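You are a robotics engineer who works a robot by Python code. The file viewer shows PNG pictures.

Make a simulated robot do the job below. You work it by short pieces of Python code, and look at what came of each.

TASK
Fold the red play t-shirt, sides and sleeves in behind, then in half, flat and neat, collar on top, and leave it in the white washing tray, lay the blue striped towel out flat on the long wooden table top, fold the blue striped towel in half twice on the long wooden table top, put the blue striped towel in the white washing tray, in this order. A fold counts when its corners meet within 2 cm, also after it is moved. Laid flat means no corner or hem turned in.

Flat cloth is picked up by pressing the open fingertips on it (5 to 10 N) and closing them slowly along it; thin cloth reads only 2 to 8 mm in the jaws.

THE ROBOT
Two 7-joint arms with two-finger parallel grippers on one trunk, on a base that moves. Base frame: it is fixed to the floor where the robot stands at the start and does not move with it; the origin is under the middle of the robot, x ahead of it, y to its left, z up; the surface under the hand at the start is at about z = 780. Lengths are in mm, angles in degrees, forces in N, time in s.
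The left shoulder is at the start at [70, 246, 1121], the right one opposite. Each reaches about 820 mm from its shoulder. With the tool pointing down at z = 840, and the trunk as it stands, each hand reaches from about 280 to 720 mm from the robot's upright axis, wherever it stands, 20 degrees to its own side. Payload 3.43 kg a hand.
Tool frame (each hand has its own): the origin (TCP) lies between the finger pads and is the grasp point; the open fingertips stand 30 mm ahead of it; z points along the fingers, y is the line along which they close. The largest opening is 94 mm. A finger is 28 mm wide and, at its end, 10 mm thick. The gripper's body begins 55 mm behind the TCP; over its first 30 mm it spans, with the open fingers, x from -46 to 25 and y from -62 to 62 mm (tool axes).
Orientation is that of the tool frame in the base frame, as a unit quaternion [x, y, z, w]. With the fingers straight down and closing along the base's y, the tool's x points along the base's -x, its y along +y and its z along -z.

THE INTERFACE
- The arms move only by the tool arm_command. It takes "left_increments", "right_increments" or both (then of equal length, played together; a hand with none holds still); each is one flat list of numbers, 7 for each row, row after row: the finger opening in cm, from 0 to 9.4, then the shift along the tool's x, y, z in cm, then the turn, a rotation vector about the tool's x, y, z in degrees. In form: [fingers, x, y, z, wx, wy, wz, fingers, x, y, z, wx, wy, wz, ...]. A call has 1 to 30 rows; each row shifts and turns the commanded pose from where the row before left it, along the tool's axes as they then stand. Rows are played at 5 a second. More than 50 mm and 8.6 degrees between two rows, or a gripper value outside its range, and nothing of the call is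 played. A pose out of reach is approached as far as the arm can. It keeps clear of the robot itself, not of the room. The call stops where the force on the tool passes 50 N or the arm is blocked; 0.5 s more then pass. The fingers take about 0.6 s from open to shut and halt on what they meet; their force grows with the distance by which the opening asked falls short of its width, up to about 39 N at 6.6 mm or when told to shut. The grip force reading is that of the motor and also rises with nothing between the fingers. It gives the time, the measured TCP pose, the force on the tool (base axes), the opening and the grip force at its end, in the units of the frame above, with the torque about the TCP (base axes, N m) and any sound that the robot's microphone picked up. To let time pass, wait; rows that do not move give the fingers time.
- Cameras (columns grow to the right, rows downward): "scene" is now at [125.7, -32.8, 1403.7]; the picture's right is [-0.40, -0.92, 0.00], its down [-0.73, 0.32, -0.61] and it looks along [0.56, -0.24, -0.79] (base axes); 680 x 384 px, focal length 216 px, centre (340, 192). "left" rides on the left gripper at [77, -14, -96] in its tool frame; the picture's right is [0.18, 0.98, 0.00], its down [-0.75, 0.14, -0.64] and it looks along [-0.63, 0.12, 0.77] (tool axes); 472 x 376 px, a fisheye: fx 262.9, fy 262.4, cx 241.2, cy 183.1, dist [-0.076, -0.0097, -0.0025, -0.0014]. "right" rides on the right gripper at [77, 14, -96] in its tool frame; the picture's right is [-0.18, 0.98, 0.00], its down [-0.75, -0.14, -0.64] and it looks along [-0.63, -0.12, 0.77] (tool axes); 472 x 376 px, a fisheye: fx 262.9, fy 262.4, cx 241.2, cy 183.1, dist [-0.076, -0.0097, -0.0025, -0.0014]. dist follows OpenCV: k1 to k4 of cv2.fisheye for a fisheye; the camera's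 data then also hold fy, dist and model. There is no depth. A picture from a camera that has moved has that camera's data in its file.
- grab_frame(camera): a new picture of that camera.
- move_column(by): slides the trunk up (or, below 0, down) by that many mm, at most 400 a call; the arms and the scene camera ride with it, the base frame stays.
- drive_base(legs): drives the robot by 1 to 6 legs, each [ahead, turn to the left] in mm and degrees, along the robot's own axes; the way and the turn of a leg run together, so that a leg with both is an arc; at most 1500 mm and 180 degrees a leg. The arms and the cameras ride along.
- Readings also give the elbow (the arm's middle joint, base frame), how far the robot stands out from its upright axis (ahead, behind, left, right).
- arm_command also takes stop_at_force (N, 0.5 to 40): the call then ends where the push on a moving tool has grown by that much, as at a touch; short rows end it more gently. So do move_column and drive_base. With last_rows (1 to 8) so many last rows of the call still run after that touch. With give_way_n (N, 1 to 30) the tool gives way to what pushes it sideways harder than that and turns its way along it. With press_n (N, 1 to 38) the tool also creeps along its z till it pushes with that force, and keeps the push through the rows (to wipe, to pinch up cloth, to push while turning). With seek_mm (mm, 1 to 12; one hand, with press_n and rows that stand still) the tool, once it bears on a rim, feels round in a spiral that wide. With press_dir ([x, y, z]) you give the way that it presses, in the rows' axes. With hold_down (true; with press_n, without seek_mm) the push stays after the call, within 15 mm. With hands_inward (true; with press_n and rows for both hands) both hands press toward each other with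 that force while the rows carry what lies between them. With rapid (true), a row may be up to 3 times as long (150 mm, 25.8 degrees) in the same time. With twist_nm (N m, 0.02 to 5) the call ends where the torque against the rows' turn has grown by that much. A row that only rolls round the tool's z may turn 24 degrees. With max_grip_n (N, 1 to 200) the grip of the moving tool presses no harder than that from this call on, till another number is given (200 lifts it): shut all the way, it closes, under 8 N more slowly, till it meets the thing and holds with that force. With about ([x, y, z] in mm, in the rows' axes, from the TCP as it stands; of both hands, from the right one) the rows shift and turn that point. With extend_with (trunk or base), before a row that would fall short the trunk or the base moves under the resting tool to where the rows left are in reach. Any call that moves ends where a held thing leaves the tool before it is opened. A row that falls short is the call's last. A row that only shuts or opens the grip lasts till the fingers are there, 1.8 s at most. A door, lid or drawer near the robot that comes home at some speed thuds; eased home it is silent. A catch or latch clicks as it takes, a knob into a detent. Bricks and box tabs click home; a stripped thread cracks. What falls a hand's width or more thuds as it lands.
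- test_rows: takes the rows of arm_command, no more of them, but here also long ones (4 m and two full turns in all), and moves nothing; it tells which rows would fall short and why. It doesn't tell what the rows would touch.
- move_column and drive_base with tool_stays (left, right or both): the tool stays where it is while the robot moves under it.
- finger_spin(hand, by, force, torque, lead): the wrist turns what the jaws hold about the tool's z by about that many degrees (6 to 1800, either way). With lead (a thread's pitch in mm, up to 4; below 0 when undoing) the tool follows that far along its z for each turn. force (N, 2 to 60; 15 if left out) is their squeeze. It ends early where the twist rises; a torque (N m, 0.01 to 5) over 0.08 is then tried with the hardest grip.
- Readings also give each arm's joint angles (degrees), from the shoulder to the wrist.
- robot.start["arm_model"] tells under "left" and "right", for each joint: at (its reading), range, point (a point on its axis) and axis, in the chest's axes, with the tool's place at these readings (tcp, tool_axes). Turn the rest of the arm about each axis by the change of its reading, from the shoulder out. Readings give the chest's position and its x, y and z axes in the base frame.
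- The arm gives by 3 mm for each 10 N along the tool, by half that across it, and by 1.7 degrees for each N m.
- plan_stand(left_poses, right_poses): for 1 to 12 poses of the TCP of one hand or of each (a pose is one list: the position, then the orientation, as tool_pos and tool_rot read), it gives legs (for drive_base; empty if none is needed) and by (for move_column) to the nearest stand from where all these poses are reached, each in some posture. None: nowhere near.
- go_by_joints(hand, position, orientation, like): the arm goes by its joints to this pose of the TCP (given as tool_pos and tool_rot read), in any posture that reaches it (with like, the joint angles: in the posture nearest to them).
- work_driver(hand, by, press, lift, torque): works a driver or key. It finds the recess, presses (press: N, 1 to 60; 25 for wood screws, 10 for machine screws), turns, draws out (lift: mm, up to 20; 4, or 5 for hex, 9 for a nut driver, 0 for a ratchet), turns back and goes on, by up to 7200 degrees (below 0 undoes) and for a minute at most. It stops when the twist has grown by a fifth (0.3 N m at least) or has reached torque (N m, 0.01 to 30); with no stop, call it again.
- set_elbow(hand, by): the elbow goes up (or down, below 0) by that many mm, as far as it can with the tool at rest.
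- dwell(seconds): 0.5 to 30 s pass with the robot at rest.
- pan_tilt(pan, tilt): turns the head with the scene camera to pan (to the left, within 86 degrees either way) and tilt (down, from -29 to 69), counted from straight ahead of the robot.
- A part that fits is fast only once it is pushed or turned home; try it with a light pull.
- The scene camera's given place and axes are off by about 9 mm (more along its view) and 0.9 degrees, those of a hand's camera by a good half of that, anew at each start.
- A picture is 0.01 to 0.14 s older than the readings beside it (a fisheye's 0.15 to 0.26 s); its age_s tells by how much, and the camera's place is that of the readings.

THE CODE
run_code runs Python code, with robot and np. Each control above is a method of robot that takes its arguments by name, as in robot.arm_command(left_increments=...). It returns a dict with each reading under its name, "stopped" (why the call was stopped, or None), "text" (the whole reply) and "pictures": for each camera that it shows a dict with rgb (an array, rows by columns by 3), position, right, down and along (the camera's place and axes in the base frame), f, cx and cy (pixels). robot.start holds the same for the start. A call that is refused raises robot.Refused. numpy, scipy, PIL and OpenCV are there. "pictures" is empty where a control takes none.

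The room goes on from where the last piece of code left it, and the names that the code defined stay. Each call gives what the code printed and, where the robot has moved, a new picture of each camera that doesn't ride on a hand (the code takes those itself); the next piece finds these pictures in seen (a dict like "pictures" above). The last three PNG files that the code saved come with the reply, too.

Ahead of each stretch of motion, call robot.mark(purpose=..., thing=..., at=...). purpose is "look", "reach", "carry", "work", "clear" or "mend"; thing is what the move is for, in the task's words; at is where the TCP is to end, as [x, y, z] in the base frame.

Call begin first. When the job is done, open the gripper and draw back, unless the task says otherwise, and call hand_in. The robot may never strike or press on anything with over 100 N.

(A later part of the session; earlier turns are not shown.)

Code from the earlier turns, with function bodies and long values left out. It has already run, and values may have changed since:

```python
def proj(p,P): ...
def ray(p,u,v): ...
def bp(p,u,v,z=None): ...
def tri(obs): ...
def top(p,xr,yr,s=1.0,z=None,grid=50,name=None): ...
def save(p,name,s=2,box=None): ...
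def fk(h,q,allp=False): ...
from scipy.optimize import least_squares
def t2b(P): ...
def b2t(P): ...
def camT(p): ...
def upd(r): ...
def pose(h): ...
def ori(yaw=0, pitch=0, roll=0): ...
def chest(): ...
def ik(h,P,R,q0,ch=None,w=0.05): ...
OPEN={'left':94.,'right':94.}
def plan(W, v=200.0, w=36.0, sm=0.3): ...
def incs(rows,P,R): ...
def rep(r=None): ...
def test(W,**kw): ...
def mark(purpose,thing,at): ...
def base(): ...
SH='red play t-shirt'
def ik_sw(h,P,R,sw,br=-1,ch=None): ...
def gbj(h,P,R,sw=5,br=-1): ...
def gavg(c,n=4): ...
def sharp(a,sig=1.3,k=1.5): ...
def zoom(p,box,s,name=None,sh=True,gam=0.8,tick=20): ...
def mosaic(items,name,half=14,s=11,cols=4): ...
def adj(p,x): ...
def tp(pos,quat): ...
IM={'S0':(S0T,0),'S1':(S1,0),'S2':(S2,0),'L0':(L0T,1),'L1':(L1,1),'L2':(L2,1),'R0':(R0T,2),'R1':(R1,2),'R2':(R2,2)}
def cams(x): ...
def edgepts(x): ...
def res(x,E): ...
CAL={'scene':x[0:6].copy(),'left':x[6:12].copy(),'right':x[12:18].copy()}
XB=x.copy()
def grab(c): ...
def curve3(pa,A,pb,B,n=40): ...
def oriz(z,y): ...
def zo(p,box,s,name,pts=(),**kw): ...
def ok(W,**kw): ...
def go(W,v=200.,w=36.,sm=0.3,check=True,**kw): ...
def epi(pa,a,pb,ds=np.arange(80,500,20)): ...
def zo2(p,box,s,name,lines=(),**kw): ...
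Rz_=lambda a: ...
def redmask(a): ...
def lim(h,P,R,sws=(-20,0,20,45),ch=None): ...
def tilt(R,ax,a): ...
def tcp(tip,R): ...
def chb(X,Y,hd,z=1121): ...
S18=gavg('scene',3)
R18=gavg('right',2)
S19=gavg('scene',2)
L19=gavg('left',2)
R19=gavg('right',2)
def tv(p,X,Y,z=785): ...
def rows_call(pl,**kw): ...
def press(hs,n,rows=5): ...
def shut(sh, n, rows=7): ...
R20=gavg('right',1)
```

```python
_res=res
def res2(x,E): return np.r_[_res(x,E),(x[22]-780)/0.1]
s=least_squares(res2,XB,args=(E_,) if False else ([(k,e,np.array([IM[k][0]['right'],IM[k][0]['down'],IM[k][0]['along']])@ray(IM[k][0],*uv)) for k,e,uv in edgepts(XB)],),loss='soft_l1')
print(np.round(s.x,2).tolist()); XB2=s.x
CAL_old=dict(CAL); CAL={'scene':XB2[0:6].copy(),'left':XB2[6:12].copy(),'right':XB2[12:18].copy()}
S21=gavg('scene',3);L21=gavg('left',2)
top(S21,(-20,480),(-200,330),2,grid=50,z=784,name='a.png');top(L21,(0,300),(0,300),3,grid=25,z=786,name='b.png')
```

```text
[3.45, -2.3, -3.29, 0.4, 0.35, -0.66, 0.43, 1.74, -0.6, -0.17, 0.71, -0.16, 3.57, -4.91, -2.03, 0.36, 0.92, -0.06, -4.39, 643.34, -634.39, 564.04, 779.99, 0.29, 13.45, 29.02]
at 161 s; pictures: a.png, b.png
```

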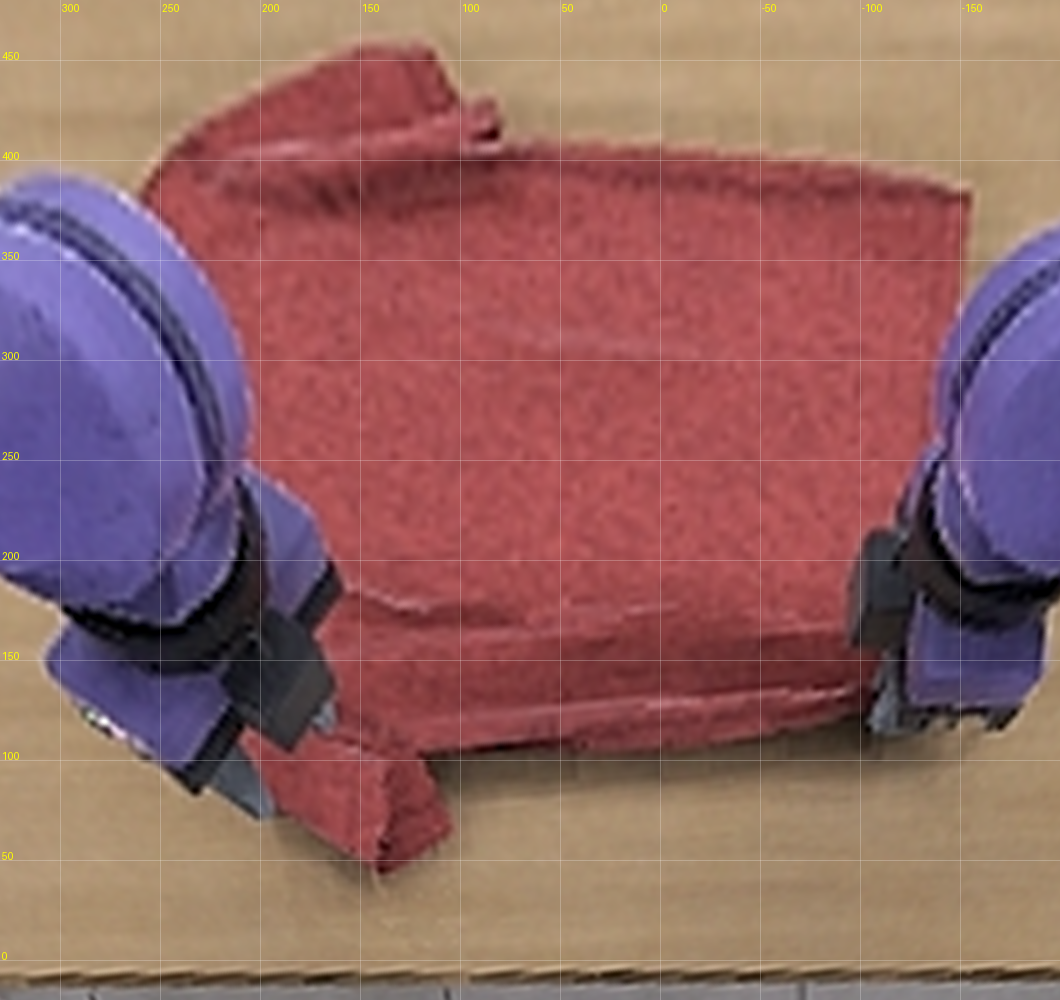

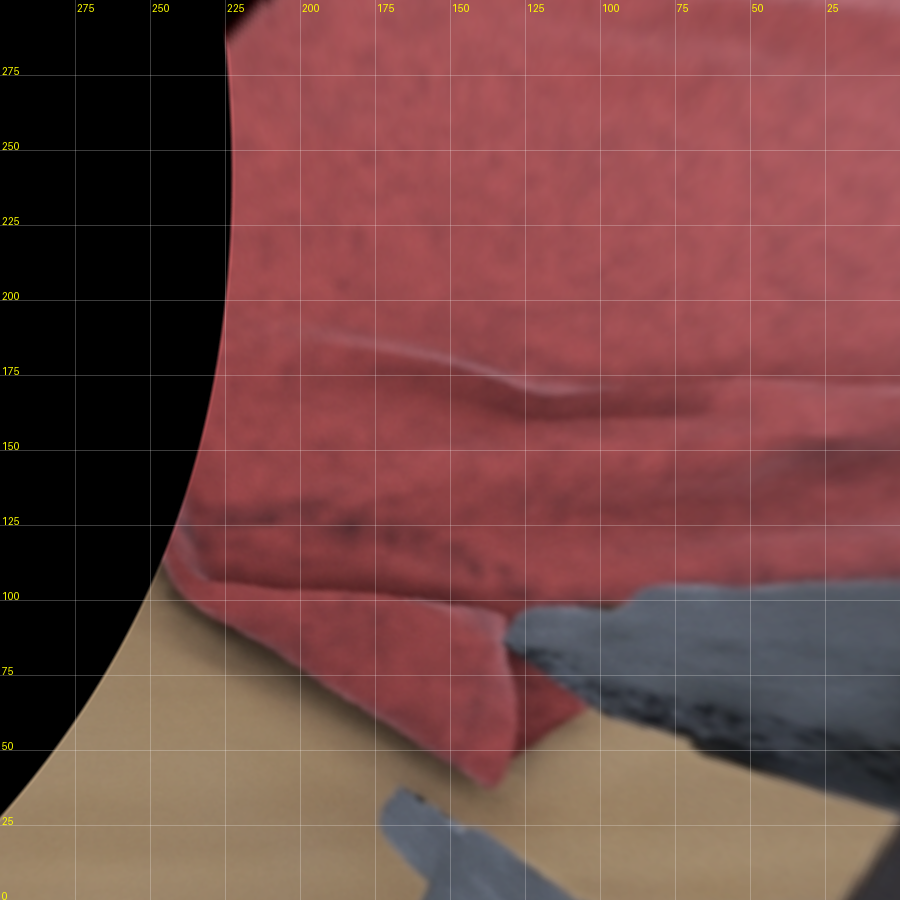

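```python
mark('reach',SH,[87,153,816])
go({'left':[([86,156,845],ori(-98,0),30),([87,153,820],ori(-95,0),30)]},v=[120,80],quiet=True)
press(['left'],3,rows=8)
L22=gavg('left',1); zoom(L22,(140,30,340,210),4.5,'b.png')
```

```text
left [ 87.1 152.8 817.1] z [-0.01, 0.0, -1.0] y [1.0, -0.08, -0.01] open 29.7 grip 0.0 F [-0.8  0.5  1. ] q [86, 45, 73, 123, -76, -90, 12] el [   6.8  464.4 1099. ]
right [ 125.  -119.4  812.8] z [0.0, 0.0, -1.0] y [-1.0, 0.0, -0.0] open 3.3 grip 39.3 F [-1.1 -0.   6. ] q [87, 50, 72, 119, -76, -87, 7] el [  -3.8 -413.4 1102. ]
at 165 s; pictures: scene, b.png
```

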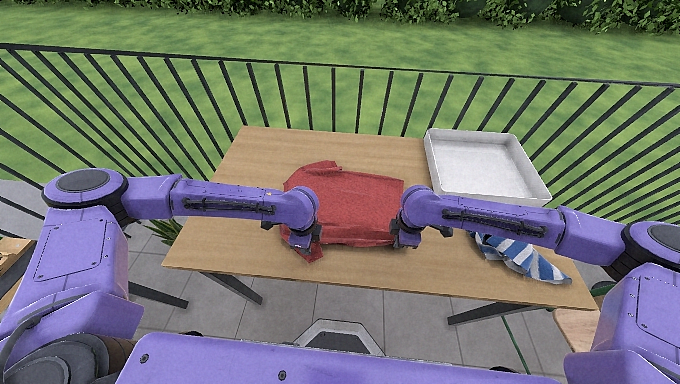

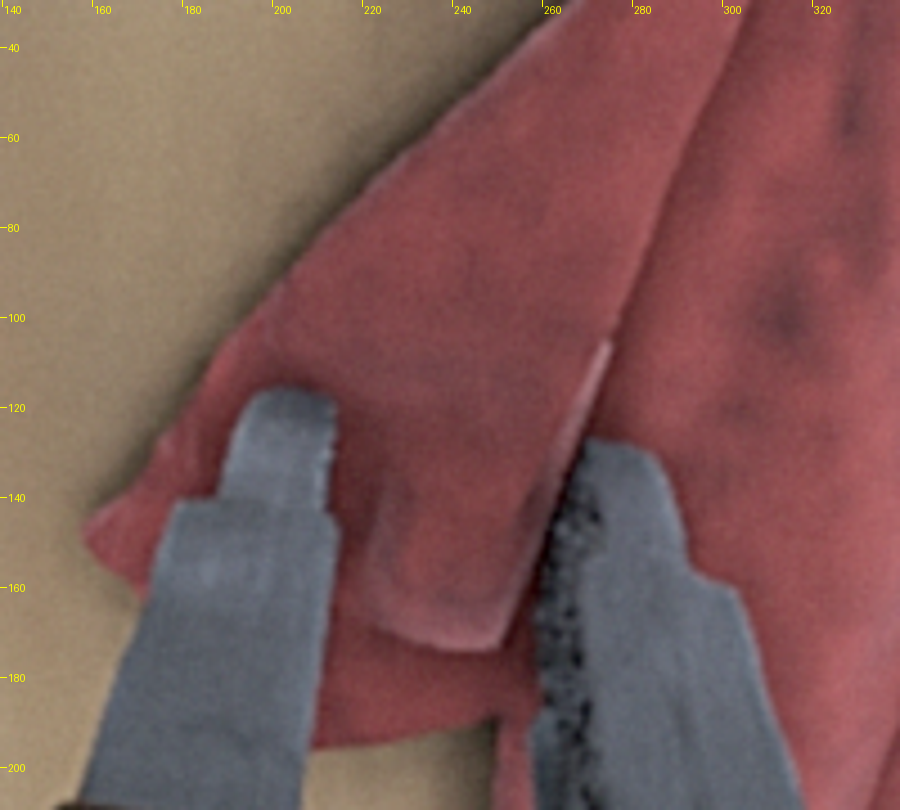

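```python
shut({'left':[-11,1,-0.5]},0,rows=5)
L22=gavg('left',1); zoom(L22,(140,30,340,210),4.5,'b.png')
```

```text
left [ 76.6 154.3 816.6] z [-0.0, 0.0, -1.0] y [1.0, -0.08, -0.0] open 4.5 grip 4.9 F [1.2 0.3 1. ] q [87, 46, 72, 126, -78, -90, 14] el [   3.7  467.6 1100. ]
right [ 125.  -119.4  812.8] z [0.0, 0.0, -1.0] y [-1.0, 0.0, -0.0] open 3.3 grip 38.5 F [-1.2  0.1  6.1] q [87, 50, 72, 119, -76, -87, 7] el [  -3.8 -413.4 1102. ]
at 167 s; pictures: scene, b.png
```

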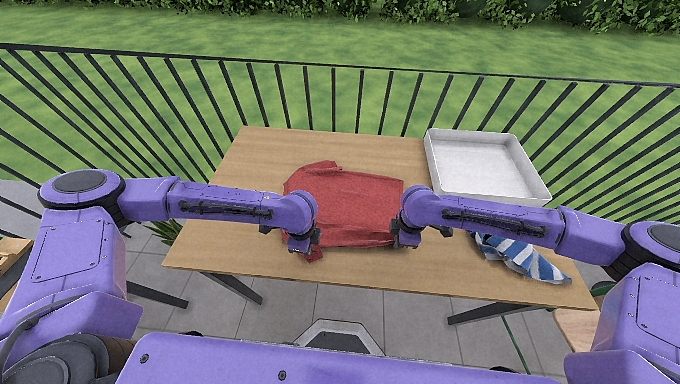

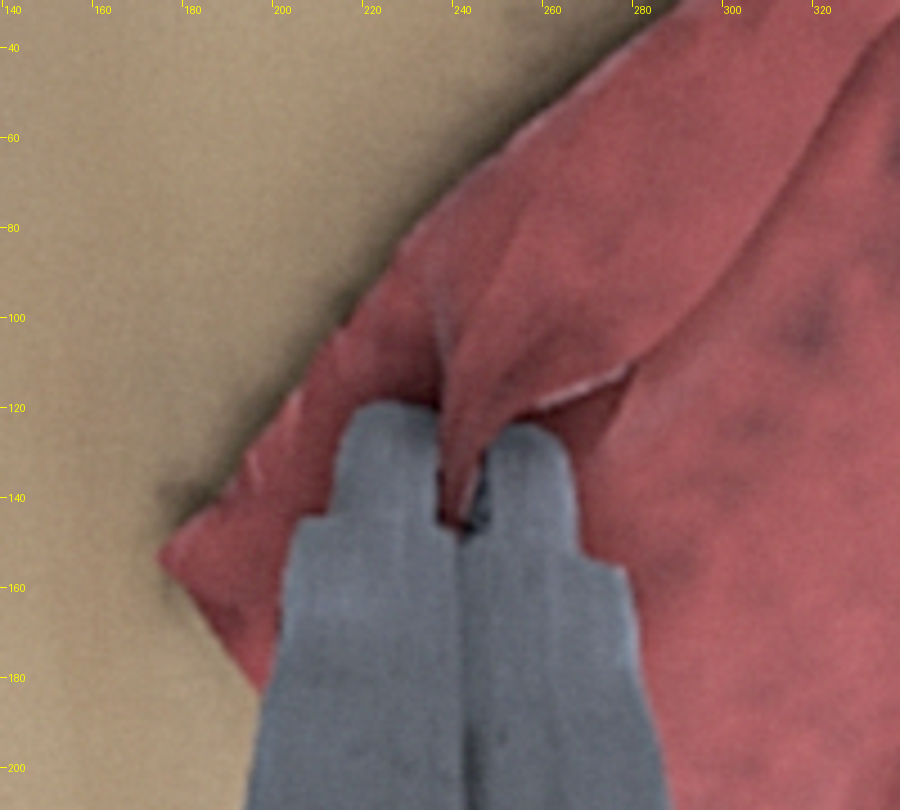

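```python
def wp(tip,R,g=0,T=None): return (tcp(tip,R),R,g) if T is None else (tcp(tip,R),R,g,T)
def lean(R,ax=0,ay=0):
    # fingers swing toward +X by ax, toward +Y by ay
    return tilt(tilt(R,[0,1,0],-ax),[1,0,0],ay)
W={'left':[(None,None,0,0.4),wp([58,180,830],ori(-110,10)),wp([100,177,885],ori(-105,20)),wp([170,172,905],ori(-90,22))],
   'right':[(None,None,0,0.4),wp([124,-120,798],ori(90)),wp([135,-120,815],ori(90)),wp([158,-120,822],lean(ori(90),-10))]}
mark('work',SH,[292,167,825])
go(W,v=110,w=30)
S23=gavg('scene',1);L23=gavg('left',1);R23=gavg('right',1)
zoom(S23,(250,140,440,280),6,'a.png');zoom(L23,(60,0,420,260),2.8,'b.png');zoom(R23,(60,0,420,260),2.8,'c.png')
```

```text
left [170.3 183.3 931.9] z [-0.0, -0.37, -0.93] y [1.0, 0.0, -0.0] open 4.2 grip 4.2 F [-0.4 -0.4  0.2] q [93, 59, 85, 115, -53, -82, -14] el [ -43.1  512.4 1126. ]
right [ 164.2 -119.8  849.6] z [-0.17, -0.0, -0.99] y [-0.99, 0.0, 0.17] open 3.3 grip 38.3 F [-1.   0.1 -0.3] q [92, 44, 74, 105, -54, -96, -1] el [  16.1 -390.3 1122. ]
at 170 s; pictures: scene, a.png, b.png, c.png
```

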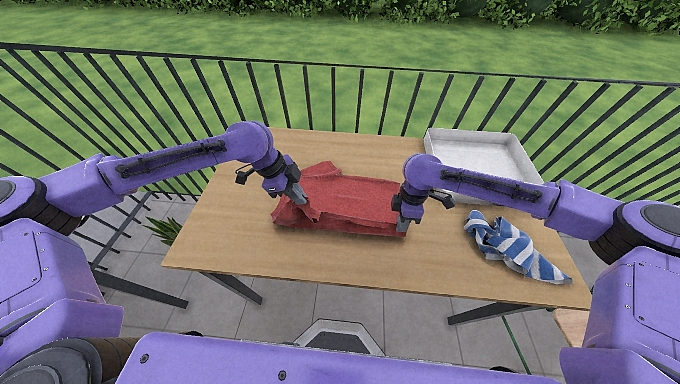

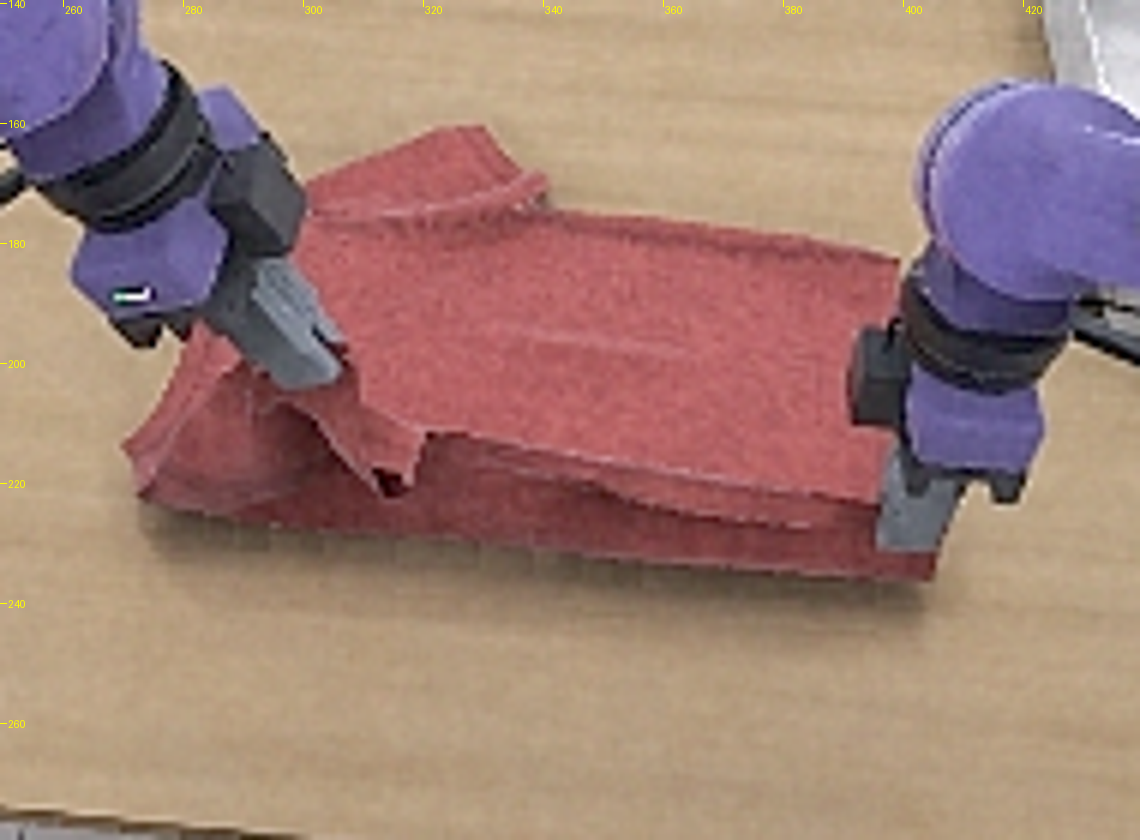

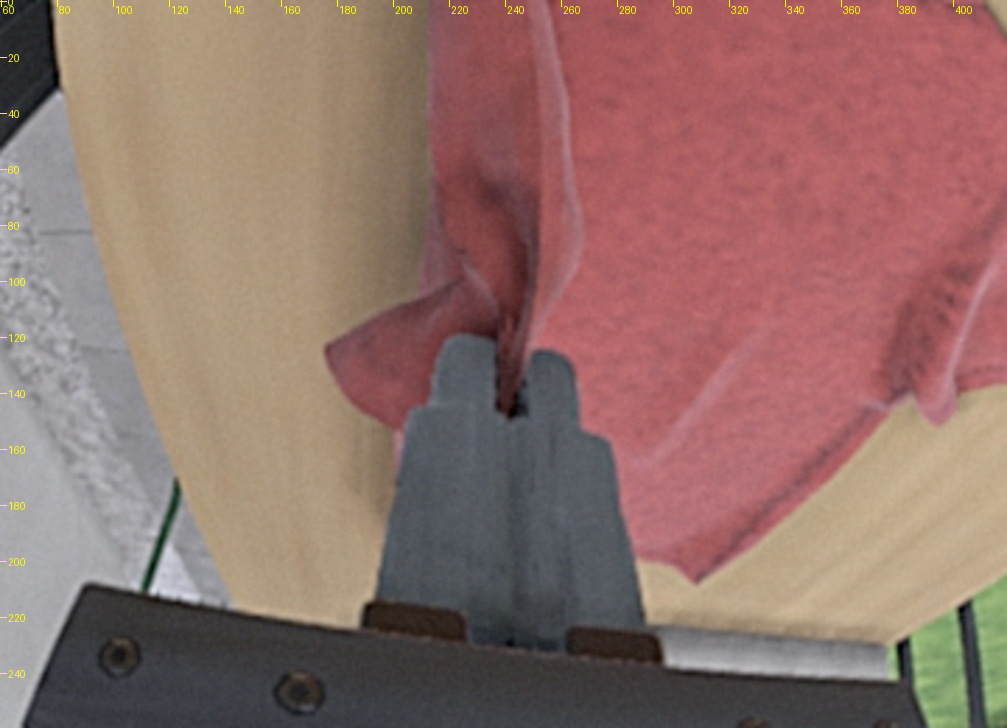

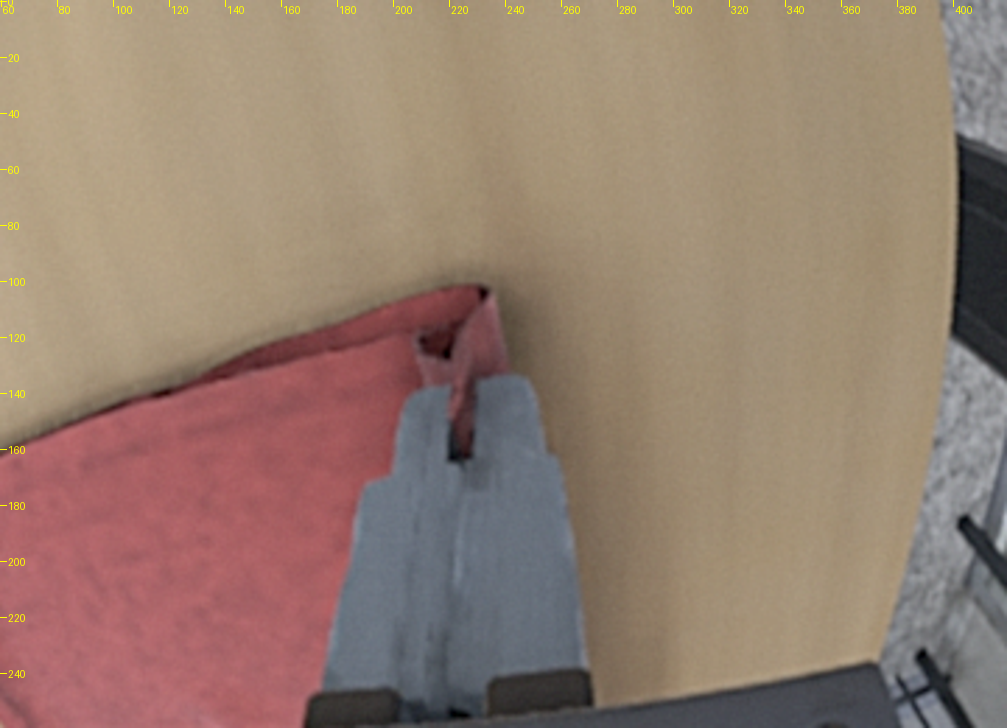

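```python
RLf=lean(ori(-45),-18,-8); RRf=lean(ori(90),-42)
W={'left':[wp([235,174,885],lean(ori(-70),-10,-15)),wp([278,176,835],lean(ori(-52),-18,-10)),wp([293,176,803],RLf)],
   'right':[wp([176,-120,818],lean(ori(90),-22)),wp([189,-120,808],lean(ori(90),-35)),wp([195,-120,799],RRf)]}
go(W,v=100,w=30)
S24=gavg('scene',2);L24=gavg('left',1);R24=gavg('right',1)
top(S24,(80,480),(-200,330),2,grid=50,z=787,name='a.png');zoom(L24,(60,0,420,260),2.8,'b.png');zoom(R24,(60,0,420,260),2.8,'c.png')
```

```text
left [302.  179.8 831.7] z [-0.3, -0.14, -0.94] y [0.67, 0.67, -0.31] open 4.2 grip 3.9 F [-0.7 -1.1  0.1] q [87, 18, 71, 49, -31, -103, 13] el [  66.9  341.8 1102. ]
right [ 214.1 -120.1  820.8] z [-0.67, 0.0, -0.74] y [-0.74, -0.0, 0.67] open 3.3 grip 38.9 F [-0.7  0.5  0.3] q [84, 18, 68, 53, -10, -130, -10] el [  67.9 -273.  1083. ]
at 173 s; pictures: scene, a.png, b.png, c.png
```

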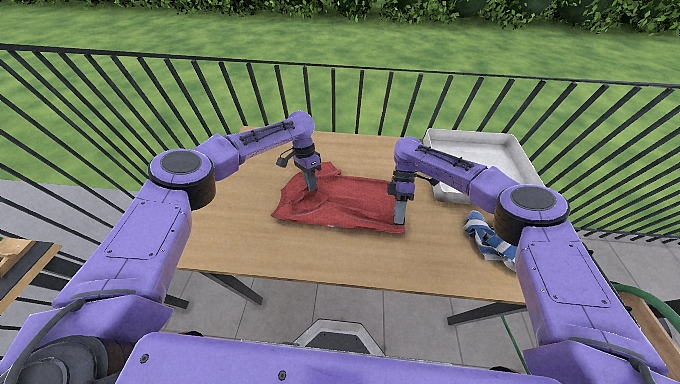

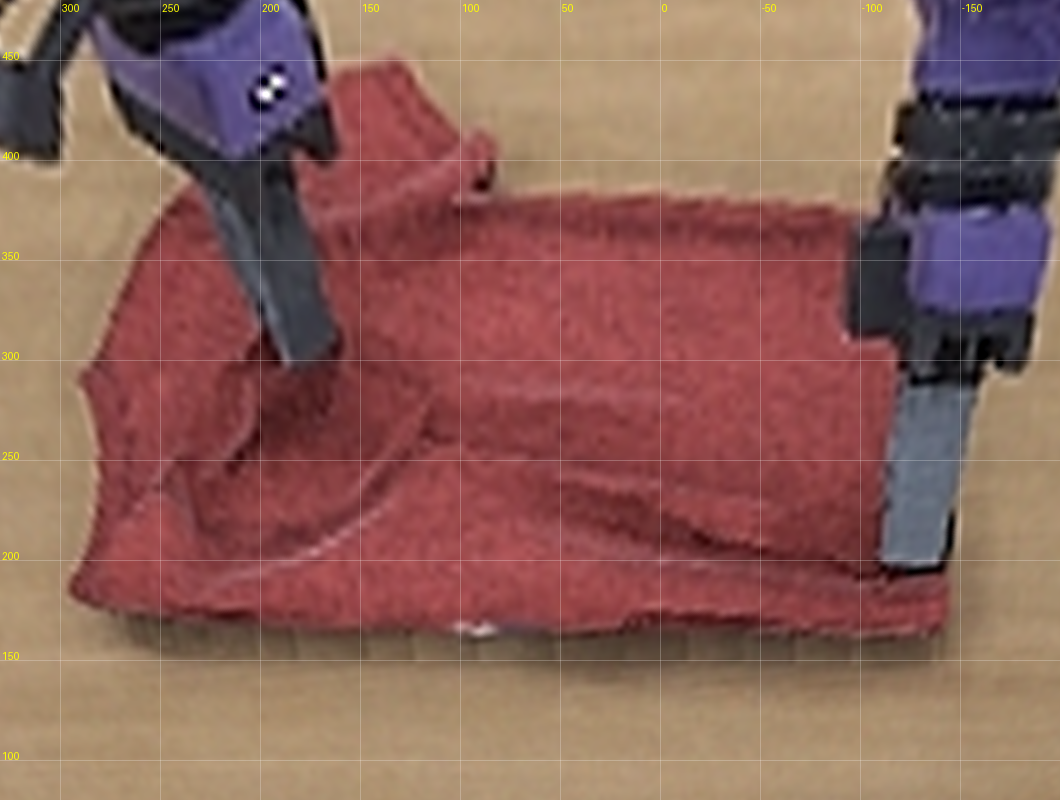

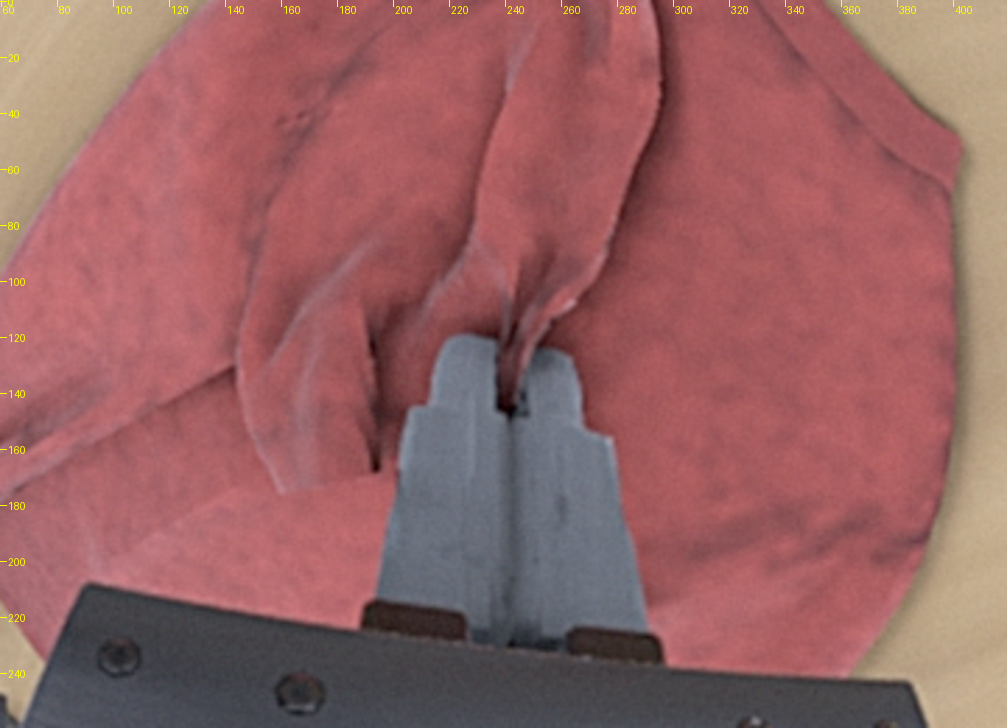

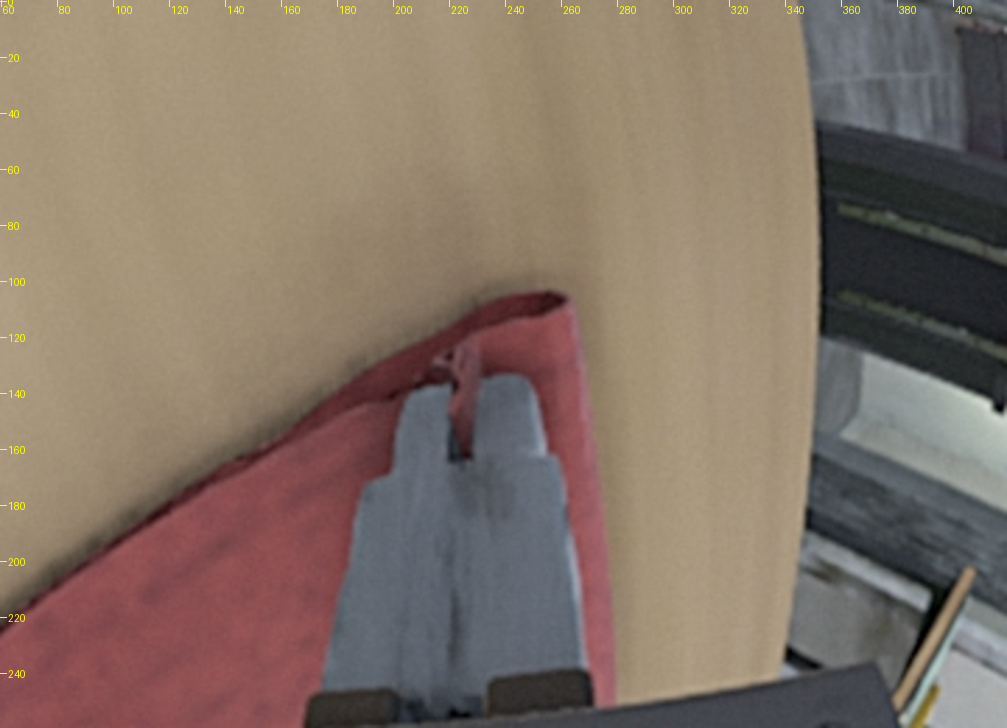

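```python
top(L24,(130,420),(20,330),3,grid=25,z=788,name='b.png');top(R24,(130,420),(-200,150),2.6,grid=25,z=785,name='c.png')
```

```text
at 173 s; pictures: b.png, c.png
```

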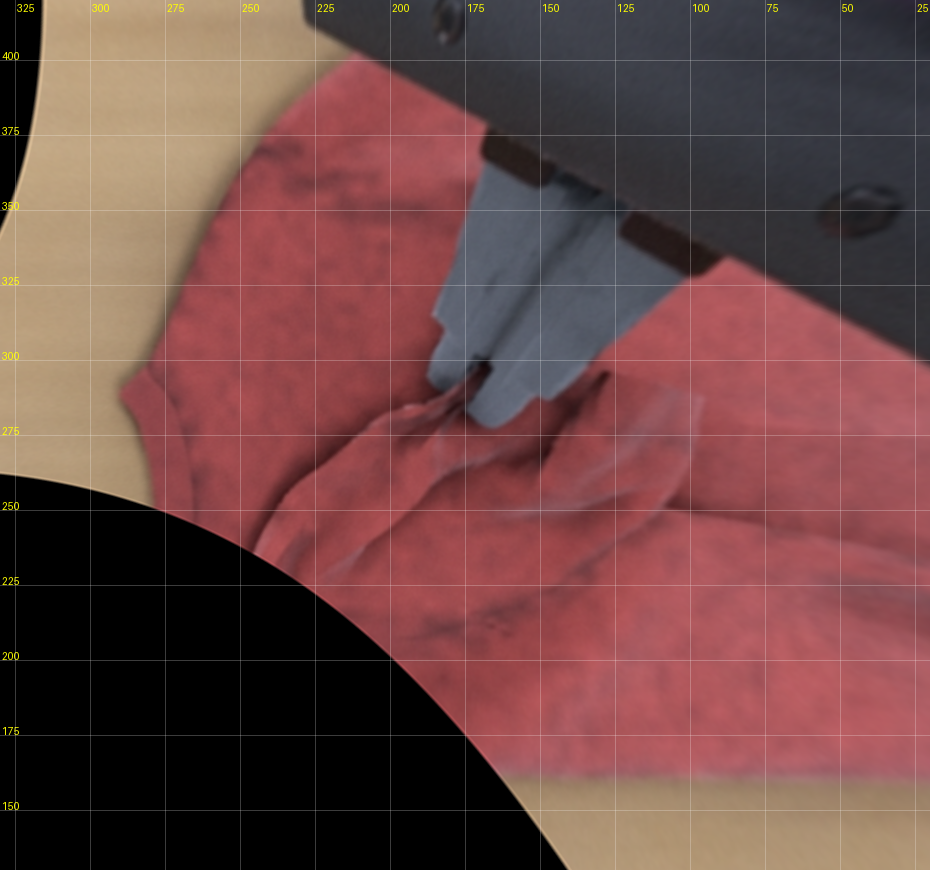

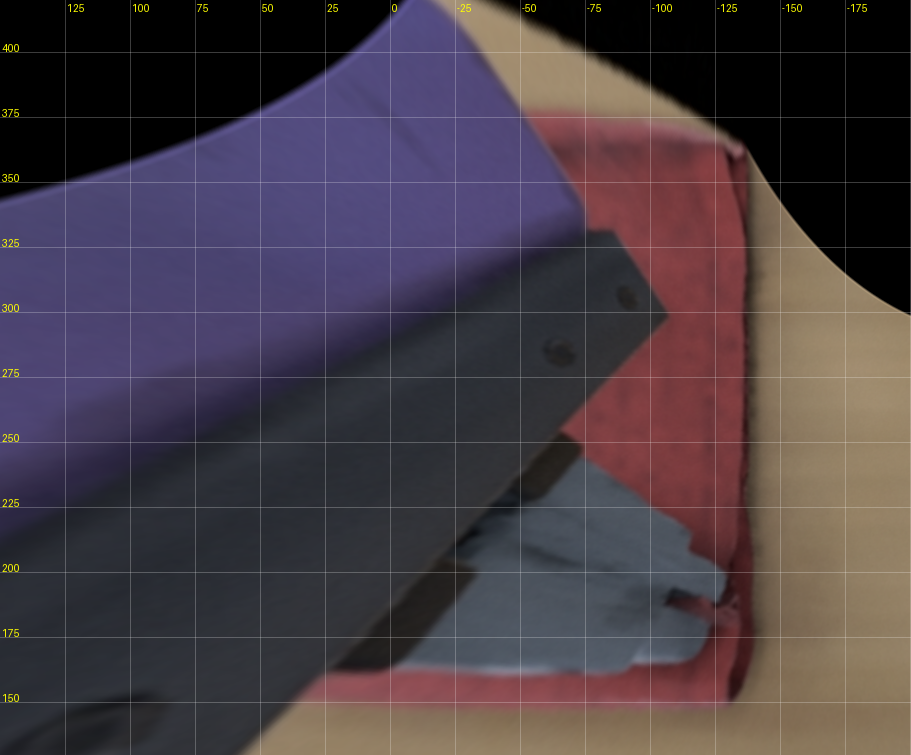

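```python
W={'left':[wp([250,176,838],lean(ori(-55),-12,-12)),wp([185,180,872],lean(ori(-80),-5,-20)),wp([135,184,872],lean(ori(-95),5,-25))],
   'right':[wp([183,-120,802],lean(ori(90),-38)),wp([166,-120,808],lean(ori(90),-28)),wp([152,-120,808],lean(ori(90),-20))]}
mark('mend',SH,[135,184,900])
go(W,v=100,w=30)
S25=gavg('scene',2);L25=gavg('left',1);R25=gavg('right',1)
top(S25,(80,480),(-200,330),2,grid=50,z=785,name='a.png');zoom(L25,(60,0,420,260),2.8,'b.png');zoom(R25,(60,0,420,260),2.8,'c.png')
```

```text
left [133.2 196.4 899.9] z [0.08, -0.42, -0.9] y [0.99, -0.04, 0.11] open 4.2 grip 4.3 F [ 0.6 -0.2  1.5] q [90, 69, 81, 126, -65, -70, -21] el [ -85.5  539.9 1116. ]
right [ 162.8 -120.2  836.4] z [-0.35, 0.0, -0.94] y [-0.94, 0.0, 0.35] open 3.0 grip 38.7 F [-0.   0.1  0.4] q [90, 39, 73, 96, -43, -102, -5] el [  29.3 -372.4 1114. ]
at 177 s; pictures: scene, a.png, b.png, c.png
```

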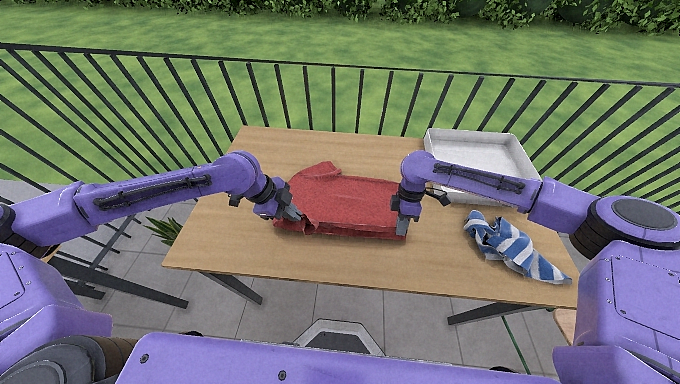

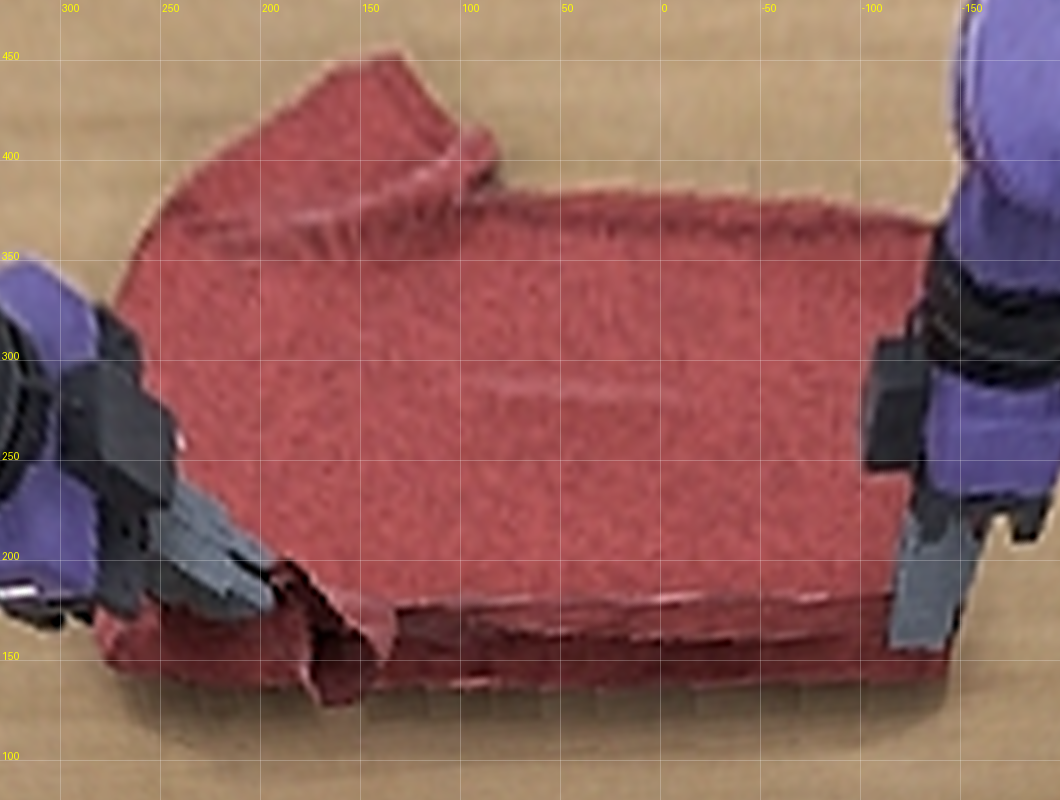

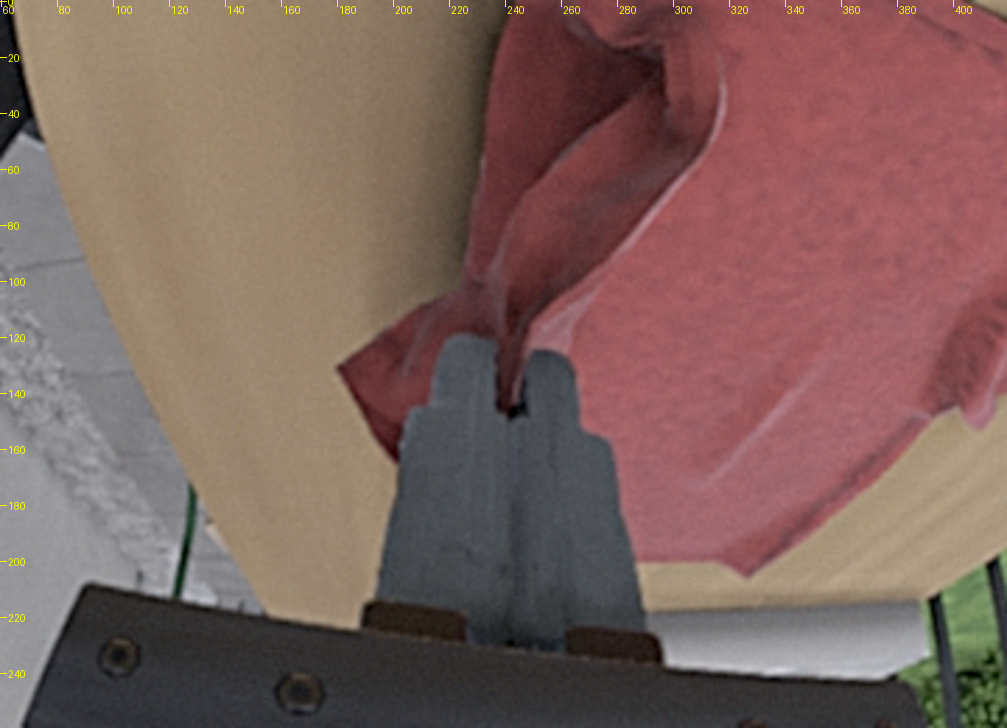

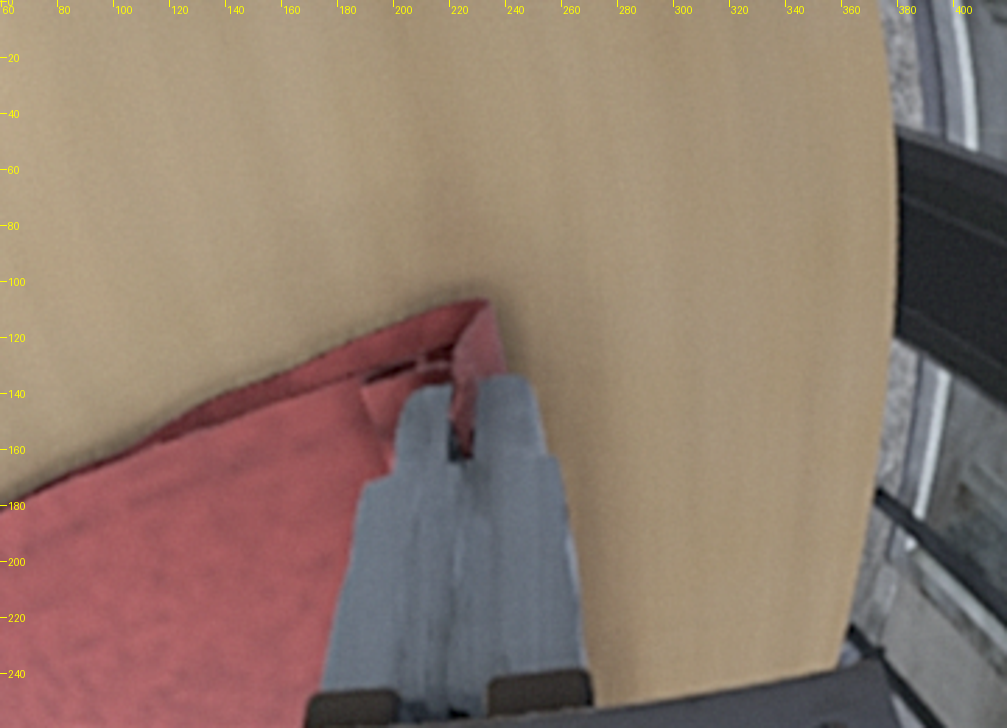

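```python
RLf=lean(ori(-50),-15,-8); RRf=lean(ori(90),-42)
W={'left':[wp([160,166,874],lean(ori(-88),0,-22)),wp([205,162,860],lean(ori(-72),-8,-16)),wp([248,164,826],lean(ori(-56),-14,-10)),wp([268,168,801],RLf)],
   'right':[wp([156,-120,807],lean(ori(90),-24)),wp([162,-120,804],lean(ori(90),-30)),wp([169,-120,799],lean(ori(90),-38)),wp([172,-120,795],RRf)]}
mark('work',SH,[275,170,830])
go(W,v=100,w=30)
S26=gavg('scene',2);L26=gavg('left',1);R26=gavg('right',1)
top(S26,(80,480),(-200,330),2,grid=50,z=787,name='a.png');top(L26,(130,420),(20,330),3,grid=25,z=788,name='b.png');zoom(R26,(60,0,420,260),2.8,'c.png')
```

```text
left [275.8 172.3 829.9] z [-0.25, -0.13, -0.96] y [0.74, 0.61, -0.28] open 3.0 grip 39.1 F [-1.5 -0.7  0.6] q [90, 25, 71, 65, -38, -95, 13] el [  56.9  376.4 1109. ]
right [ 192.1 -120.3  817.7] z [-0.67, -0.0, -0.75] y [-0.75, 0.0, 0.67] open 3.3 grip 39.0 F [-0.8  0.6  1. ] q [85, 23, 69, 63, -13, -126, -8] el [  61.9 -296.9 1085. ]
at 180 s; pictures: scene, a.png, b.png, c.png
```

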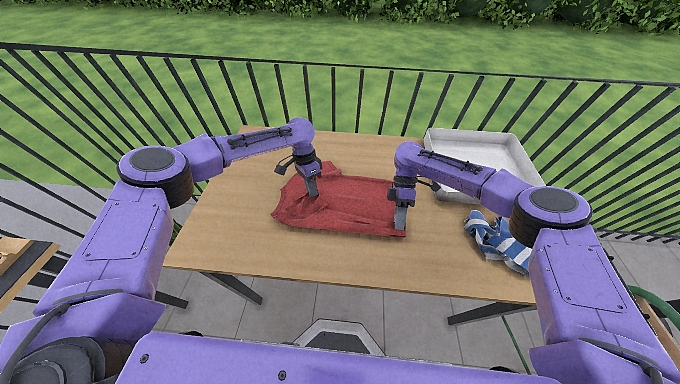

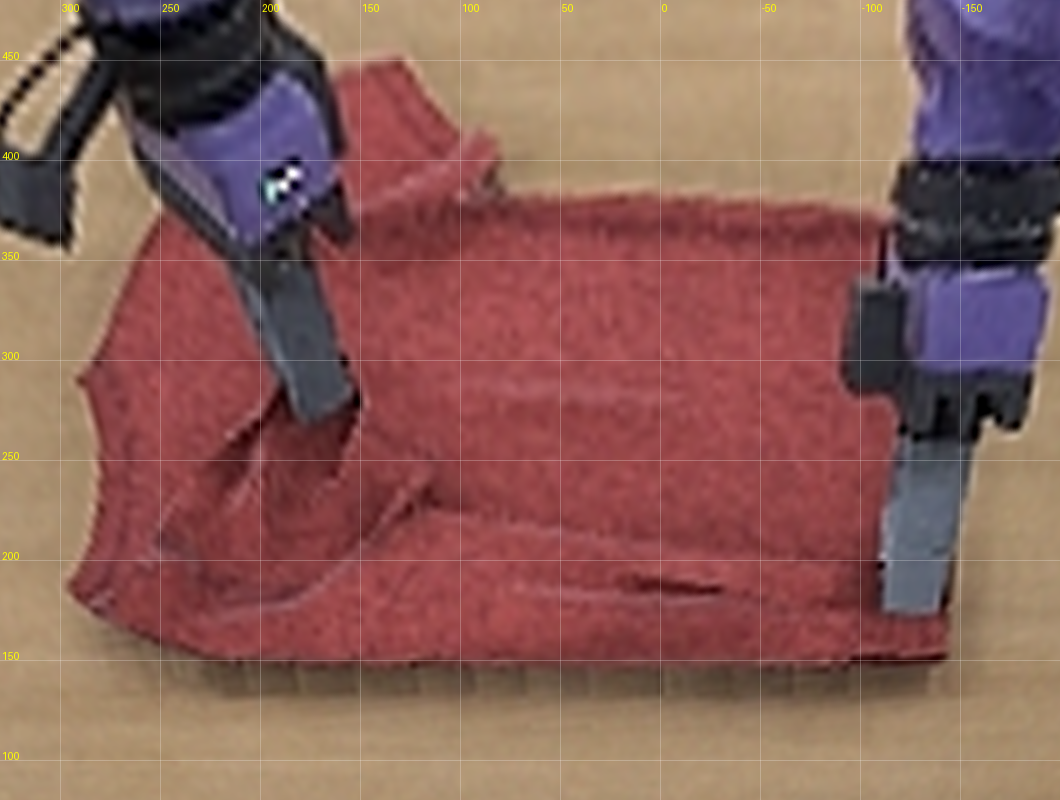

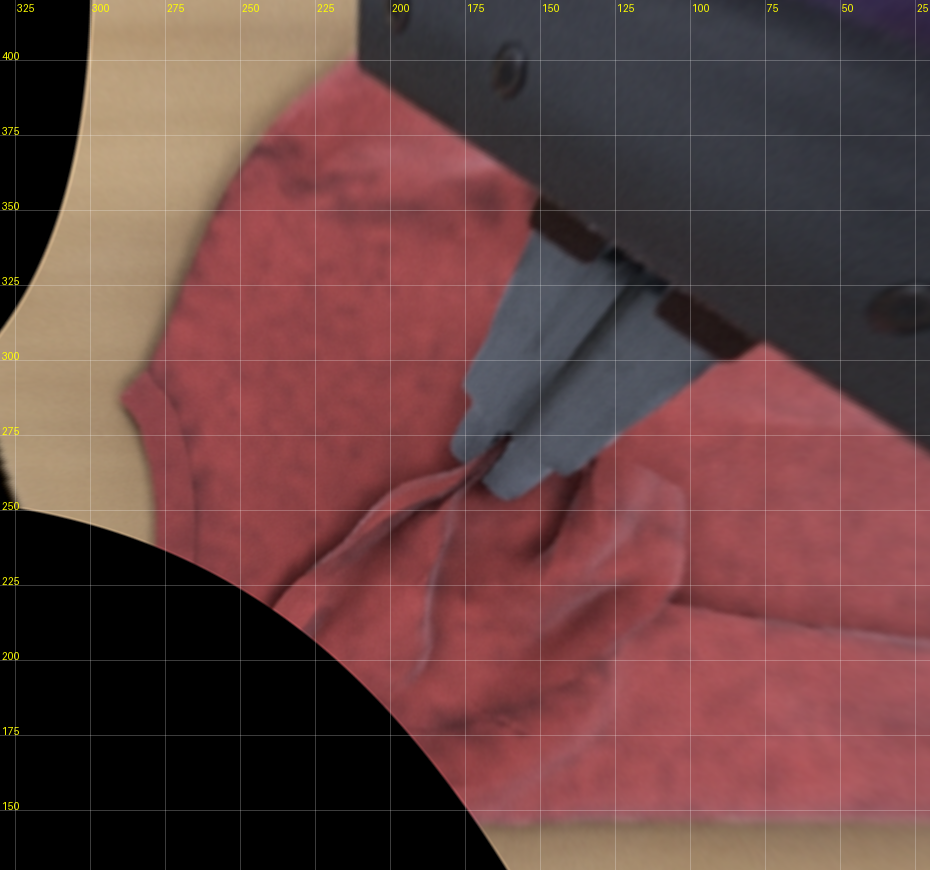

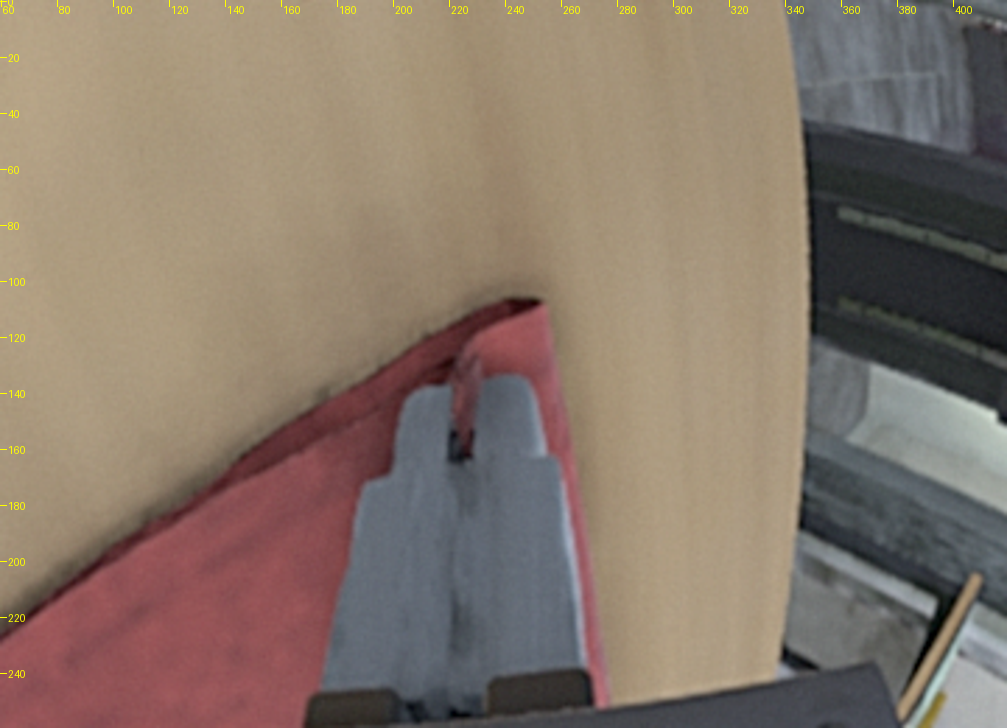

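```python
PR,RR=pose('right')
RLg=lean(ori(-42),-18,-10)
tl=np.array([273,181,799.])
W={'left':[wp(tl,RLg),(tcp(tl,RLg)+[0,0,2],RLg,18,0.5),(tcp(tl,RLg)-35*RLg[:,2]+[10,6,0],RLg,22),([320,175,900],ori(-62),30)],
   'right':[(PR,RR,0),(PR+6*RR[:,1],RR,16,0.5),(PR+5*RR[:,1]-38*RR[:,2],RR,18),([262,-120,895],lean(ori(90),-10),36)]}
mark('clear',SH,[320,175,900])
go(W,v=[60,60,70,130],w=35)
S27=gavg('scene',2);L27=gavg('left',1);R27=gavg('right',1)
top(S27,(80,480),(-200,330),2,grid=50,z=787,name='a.png');zoom(L27,(60,0,420,260),2.8,'b.png');zoom(R27,(60,0,420,260),2.8,'c.png')
```

```text
left [320.5 175.5 899.4] z [-0.0, -0.0, -1.0] y [0.88, 0.47, -0.0] open 28.2 grip 0.0 F [-0.5  0.3 -0.3] q [98, 24, 71, 69, -49, -94, 8] el [  56.9  373.3 1152. ]
right [ 261.8 -119.9  894.7] z [-0.17, -0.0, -0.99] y [-0.99, -0.0, 0.17] open 34.5 grip 0.1 F [-0.5  0.2  0.1] q [96, 32, 76, 80, -43, -104, -11] el [  47.4 -340.4 1139. ]
at 183 s; pictures: scene, a.png, b.png, c.png
```

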